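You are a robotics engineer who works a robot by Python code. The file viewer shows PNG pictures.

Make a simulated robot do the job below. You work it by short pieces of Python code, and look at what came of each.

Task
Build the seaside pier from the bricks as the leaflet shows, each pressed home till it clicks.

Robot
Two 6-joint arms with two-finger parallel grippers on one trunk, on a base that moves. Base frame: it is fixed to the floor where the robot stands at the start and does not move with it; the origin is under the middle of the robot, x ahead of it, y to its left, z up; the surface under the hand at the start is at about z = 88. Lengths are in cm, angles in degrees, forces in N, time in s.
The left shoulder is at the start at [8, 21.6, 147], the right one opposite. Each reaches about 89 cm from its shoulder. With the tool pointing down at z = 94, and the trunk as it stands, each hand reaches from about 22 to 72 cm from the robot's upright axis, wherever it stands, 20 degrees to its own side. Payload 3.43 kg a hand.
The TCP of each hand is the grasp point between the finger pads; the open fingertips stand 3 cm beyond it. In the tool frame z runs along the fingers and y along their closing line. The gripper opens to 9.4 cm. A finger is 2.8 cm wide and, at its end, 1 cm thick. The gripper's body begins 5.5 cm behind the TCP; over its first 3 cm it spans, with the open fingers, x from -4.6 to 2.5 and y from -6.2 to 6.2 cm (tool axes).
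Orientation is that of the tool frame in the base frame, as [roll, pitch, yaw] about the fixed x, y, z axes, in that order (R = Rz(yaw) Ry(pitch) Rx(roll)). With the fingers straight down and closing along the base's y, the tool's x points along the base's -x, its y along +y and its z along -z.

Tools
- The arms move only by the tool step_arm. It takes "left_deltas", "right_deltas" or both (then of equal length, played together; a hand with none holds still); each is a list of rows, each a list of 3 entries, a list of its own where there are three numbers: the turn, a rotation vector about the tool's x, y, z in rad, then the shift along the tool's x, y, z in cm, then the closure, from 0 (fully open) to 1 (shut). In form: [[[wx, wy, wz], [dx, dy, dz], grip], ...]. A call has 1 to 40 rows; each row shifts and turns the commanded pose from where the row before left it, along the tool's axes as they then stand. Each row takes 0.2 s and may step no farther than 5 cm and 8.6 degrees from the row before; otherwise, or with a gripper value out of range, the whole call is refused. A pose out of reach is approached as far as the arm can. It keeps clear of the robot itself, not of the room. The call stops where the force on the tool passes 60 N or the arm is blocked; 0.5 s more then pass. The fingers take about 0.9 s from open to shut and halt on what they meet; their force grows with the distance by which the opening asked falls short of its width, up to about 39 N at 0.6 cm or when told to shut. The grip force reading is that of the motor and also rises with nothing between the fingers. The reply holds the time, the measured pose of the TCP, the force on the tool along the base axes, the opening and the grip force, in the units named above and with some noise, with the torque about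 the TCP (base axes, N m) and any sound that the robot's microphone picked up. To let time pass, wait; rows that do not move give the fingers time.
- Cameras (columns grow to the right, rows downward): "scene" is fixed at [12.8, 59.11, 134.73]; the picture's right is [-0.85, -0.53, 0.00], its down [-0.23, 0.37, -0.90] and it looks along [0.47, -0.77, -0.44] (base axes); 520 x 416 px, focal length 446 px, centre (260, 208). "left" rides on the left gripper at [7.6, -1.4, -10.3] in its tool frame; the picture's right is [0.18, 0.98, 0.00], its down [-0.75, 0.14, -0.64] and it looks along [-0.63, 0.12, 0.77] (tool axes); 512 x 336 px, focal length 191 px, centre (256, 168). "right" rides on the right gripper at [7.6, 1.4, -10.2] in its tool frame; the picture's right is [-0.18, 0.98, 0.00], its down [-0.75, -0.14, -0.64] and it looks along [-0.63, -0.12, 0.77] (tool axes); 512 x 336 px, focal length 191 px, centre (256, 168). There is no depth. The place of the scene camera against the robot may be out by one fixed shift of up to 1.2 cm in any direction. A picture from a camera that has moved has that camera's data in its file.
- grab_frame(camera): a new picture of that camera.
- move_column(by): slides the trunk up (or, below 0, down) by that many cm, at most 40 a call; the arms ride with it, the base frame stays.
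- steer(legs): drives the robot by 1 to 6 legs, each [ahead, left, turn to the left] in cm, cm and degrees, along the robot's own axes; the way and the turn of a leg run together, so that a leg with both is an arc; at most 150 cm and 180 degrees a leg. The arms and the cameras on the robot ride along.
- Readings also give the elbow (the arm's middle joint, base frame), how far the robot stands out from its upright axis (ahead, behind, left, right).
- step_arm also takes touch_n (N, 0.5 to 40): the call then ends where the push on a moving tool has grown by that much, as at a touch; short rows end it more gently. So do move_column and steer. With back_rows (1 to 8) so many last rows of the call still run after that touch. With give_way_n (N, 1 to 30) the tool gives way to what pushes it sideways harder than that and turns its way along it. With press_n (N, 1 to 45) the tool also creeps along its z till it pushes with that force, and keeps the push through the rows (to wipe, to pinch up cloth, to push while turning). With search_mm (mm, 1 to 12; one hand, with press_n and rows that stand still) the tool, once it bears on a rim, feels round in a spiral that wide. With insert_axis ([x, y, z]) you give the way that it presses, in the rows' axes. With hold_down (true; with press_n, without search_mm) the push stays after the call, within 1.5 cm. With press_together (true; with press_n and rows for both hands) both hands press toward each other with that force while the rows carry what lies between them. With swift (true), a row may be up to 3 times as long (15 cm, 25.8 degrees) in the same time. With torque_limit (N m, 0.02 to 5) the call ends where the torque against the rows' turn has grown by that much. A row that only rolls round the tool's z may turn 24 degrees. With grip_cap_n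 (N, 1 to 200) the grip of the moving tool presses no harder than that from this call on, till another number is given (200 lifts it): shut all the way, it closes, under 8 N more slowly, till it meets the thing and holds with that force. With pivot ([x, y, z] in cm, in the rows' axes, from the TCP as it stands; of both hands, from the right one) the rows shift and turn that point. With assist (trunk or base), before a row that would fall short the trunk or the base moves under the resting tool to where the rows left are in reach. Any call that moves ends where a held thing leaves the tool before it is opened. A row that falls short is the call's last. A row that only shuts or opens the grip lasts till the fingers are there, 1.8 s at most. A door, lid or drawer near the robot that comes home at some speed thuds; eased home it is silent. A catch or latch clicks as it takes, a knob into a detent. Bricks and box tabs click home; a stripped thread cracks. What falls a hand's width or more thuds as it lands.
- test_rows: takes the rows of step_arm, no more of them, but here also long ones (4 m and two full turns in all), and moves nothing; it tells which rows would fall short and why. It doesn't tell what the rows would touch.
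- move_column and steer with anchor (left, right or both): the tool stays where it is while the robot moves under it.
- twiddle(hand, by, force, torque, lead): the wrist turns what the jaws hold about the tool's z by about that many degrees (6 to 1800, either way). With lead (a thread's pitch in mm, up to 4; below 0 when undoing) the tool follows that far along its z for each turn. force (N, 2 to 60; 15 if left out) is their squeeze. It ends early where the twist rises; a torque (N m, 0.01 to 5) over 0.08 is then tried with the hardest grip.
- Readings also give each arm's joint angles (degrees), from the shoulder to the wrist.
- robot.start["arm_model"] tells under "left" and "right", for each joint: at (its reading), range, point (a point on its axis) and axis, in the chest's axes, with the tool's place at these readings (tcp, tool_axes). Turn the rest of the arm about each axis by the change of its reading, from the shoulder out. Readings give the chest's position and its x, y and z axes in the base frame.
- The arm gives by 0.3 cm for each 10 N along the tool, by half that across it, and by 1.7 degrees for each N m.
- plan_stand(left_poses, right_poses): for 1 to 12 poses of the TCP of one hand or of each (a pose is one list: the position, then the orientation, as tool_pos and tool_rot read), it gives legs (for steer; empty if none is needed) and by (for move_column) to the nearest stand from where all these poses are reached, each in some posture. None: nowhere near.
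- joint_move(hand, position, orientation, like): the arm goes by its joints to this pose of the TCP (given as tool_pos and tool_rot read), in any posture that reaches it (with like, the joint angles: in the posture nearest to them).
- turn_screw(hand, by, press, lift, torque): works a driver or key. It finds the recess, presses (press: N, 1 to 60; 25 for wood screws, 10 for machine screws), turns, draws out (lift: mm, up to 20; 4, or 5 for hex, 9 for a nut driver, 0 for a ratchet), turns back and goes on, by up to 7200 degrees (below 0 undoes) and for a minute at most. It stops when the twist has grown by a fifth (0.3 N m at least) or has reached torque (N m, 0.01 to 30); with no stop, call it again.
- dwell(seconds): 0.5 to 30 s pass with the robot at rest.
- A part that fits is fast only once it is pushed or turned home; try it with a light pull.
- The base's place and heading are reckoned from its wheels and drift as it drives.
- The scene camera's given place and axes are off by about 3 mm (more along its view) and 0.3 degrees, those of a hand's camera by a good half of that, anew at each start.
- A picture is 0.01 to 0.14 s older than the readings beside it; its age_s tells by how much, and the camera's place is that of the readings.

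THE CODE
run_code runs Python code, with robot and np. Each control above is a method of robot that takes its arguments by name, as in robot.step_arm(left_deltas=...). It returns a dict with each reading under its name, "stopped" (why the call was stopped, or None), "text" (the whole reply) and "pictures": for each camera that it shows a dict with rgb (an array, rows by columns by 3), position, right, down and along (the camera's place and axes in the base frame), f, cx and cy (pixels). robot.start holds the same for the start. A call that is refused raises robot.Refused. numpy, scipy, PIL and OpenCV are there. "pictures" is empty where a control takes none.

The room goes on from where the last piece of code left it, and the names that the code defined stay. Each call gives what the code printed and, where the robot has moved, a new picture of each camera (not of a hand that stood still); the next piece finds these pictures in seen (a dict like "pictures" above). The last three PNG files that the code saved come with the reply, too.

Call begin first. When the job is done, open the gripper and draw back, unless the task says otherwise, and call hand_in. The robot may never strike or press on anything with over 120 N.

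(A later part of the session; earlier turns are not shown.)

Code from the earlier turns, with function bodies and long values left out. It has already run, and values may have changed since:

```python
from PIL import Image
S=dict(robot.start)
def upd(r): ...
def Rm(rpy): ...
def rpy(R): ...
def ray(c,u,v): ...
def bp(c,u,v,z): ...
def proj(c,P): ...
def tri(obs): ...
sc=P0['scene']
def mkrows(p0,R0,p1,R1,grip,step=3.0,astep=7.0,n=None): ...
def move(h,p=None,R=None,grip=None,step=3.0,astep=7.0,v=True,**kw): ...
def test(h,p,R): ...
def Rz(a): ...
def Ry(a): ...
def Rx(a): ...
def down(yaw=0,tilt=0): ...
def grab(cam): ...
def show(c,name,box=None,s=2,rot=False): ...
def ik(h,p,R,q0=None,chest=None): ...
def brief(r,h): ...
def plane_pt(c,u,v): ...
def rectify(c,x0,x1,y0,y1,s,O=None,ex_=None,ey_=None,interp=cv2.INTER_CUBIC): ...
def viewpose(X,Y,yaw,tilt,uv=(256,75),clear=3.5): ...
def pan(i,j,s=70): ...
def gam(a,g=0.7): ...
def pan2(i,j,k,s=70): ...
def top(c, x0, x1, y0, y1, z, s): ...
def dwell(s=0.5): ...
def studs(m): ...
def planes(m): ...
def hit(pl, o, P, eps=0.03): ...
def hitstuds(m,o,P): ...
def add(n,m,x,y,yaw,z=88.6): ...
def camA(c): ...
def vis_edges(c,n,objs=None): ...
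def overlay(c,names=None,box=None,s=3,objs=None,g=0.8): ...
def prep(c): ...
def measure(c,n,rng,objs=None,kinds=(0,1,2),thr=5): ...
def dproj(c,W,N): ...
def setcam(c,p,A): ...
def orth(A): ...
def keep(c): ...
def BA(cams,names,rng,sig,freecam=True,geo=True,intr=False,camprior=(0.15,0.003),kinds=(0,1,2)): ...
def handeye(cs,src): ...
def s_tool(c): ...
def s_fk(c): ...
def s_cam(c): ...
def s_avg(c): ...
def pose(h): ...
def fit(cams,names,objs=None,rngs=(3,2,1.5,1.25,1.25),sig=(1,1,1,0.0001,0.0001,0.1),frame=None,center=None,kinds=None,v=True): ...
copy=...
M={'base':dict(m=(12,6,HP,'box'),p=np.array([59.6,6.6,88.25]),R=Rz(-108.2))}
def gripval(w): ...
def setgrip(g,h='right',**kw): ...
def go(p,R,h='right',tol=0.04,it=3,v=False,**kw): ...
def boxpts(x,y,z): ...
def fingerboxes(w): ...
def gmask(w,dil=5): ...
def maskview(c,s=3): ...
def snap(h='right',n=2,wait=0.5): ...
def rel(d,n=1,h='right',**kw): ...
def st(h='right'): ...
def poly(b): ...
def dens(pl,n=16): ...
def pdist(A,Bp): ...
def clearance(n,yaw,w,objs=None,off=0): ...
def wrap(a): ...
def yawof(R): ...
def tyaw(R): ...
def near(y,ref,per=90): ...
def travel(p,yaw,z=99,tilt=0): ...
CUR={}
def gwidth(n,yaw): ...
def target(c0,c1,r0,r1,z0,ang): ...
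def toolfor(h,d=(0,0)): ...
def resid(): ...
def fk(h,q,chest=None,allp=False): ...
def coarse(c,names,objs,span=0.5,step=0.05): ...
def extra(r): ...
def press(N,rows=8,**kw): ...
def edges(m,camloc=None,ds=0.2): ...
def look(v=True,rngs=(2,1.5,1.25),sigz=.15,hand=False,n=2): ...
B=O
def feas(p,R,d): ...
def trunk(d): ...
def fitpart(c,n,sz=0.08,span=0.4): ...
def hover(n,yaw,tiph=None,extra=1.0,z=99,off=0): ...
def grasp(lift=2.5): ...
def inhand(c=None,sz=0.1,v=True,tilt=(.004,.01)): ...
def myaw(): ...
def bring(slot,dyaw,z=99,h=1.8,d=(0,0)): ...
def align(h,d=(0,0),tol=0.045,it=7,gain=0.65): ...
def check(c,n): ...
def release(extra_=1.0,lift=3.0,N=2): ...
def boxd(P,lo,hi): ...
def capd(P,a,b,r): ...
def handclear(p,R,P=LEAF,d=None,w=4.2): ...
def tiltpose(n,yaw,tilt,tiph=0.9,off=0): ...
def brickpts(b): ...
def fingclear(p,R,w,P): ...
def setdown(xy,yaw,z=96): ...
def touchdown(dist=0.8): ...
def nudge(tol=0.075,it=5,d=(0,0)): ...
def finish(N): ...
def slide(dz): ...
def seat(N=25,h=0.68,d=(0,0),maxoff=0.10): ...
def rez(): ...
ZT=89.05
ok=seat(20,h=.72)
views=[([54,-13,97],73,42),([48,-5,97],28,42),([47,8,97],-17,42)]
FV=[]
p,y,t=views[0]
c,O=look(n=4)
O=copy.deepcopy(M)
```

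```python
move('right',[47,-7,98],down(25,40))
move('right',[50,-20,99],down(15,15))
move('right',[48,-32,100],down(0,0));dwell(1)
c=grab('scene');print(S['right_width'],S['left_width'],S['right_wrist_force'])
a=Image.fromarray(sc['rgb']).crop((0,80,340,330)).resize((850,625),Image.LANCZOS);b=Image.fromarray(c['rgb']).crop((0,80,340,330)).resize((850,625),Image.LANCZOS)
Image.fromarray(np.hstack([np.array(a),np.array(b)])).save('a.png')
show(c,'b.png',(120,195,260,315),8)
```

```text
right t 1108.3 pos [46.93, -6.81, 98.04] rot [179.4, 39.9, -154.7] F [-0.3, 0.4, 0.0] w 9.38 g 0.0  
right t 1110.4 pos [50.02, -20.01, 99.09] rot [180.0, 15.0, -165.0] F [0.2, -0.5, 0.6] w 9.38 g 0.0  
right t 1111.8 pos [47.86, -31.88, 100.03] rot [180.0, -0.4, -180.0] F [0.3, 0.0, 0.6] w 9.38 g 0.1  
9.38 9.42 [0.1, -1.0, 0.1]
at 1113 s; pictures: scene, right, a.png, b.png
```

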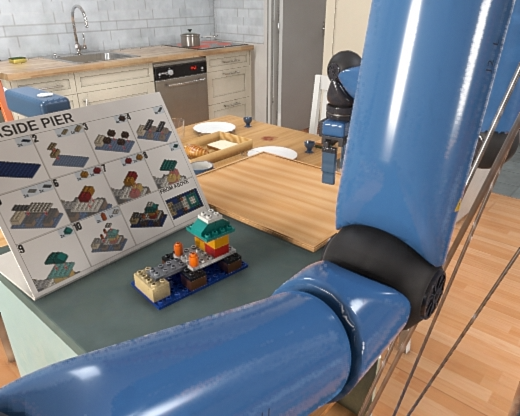

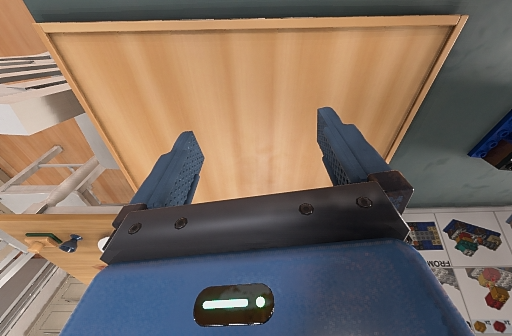

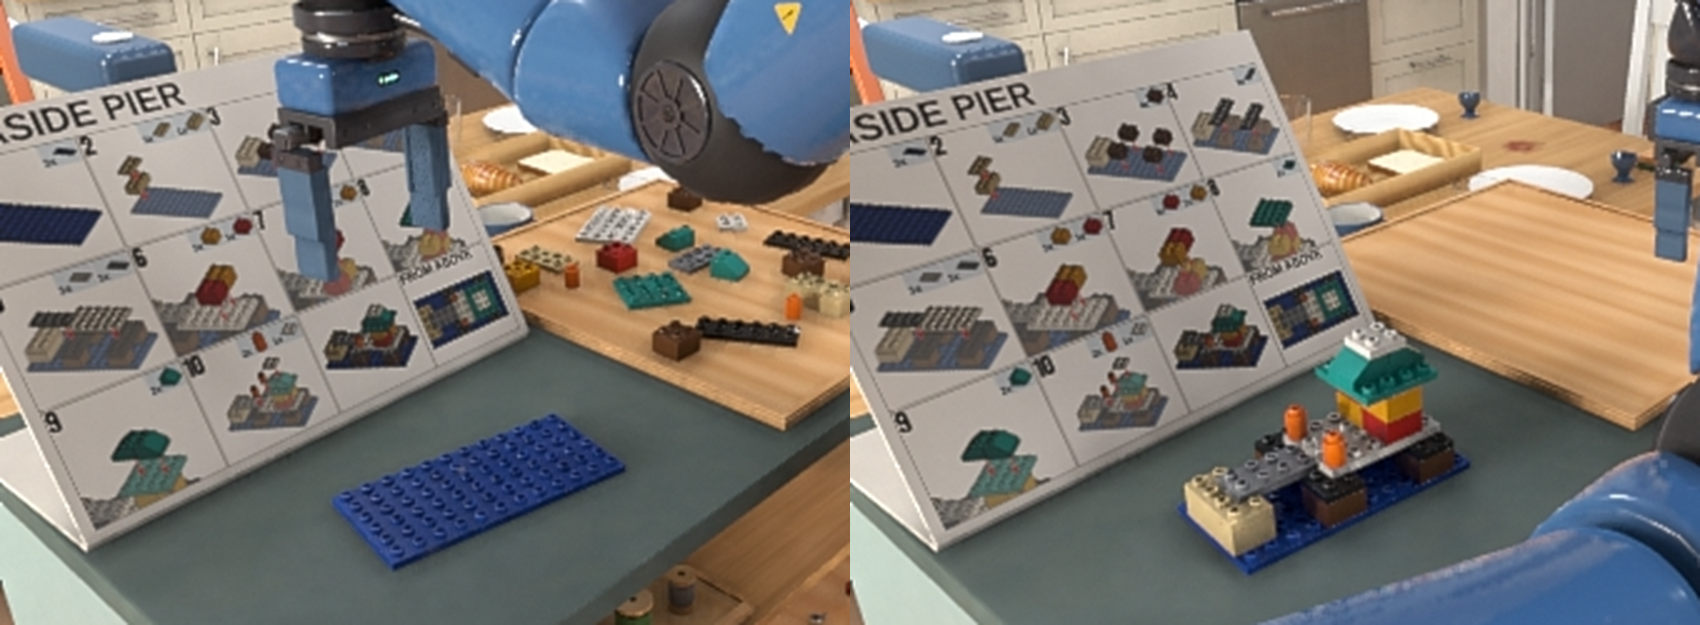

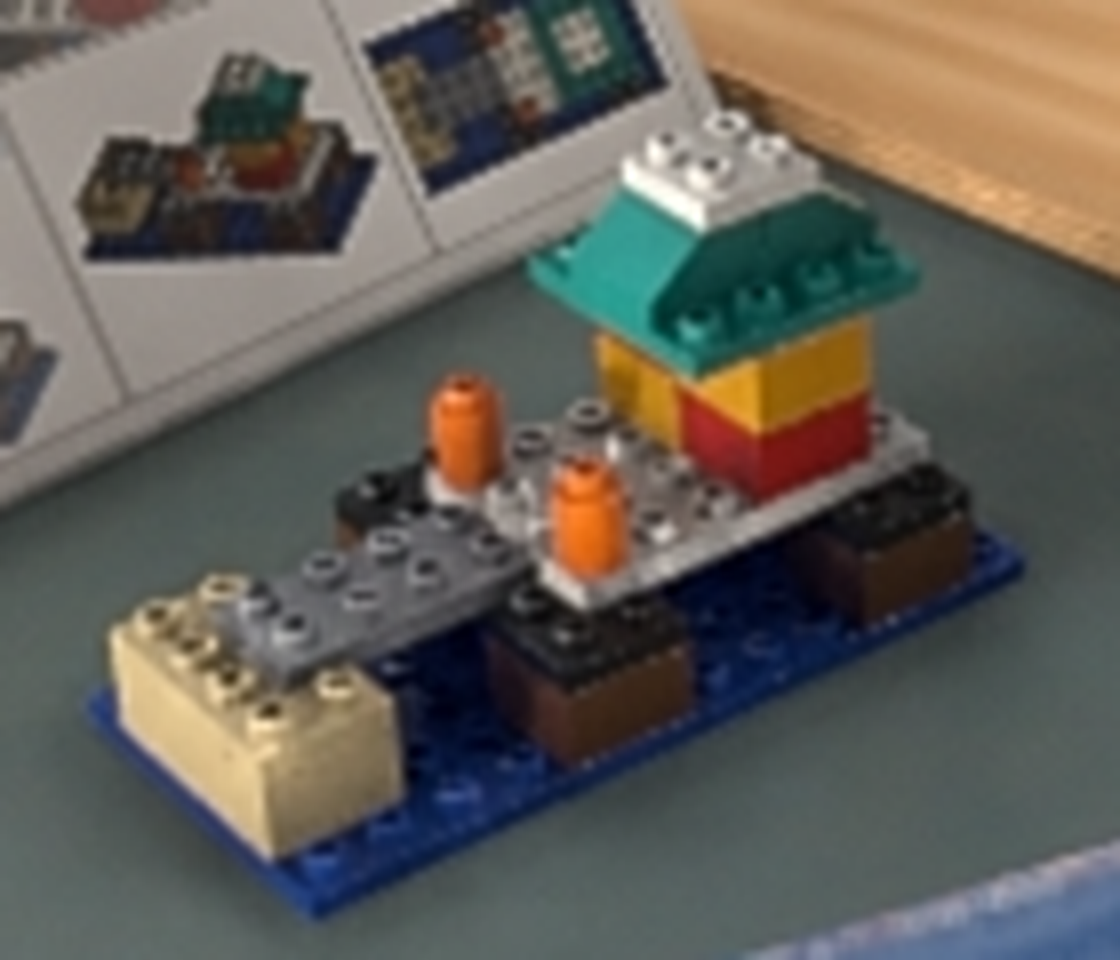

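Request:
hand_in()

```text
Handed in.
```

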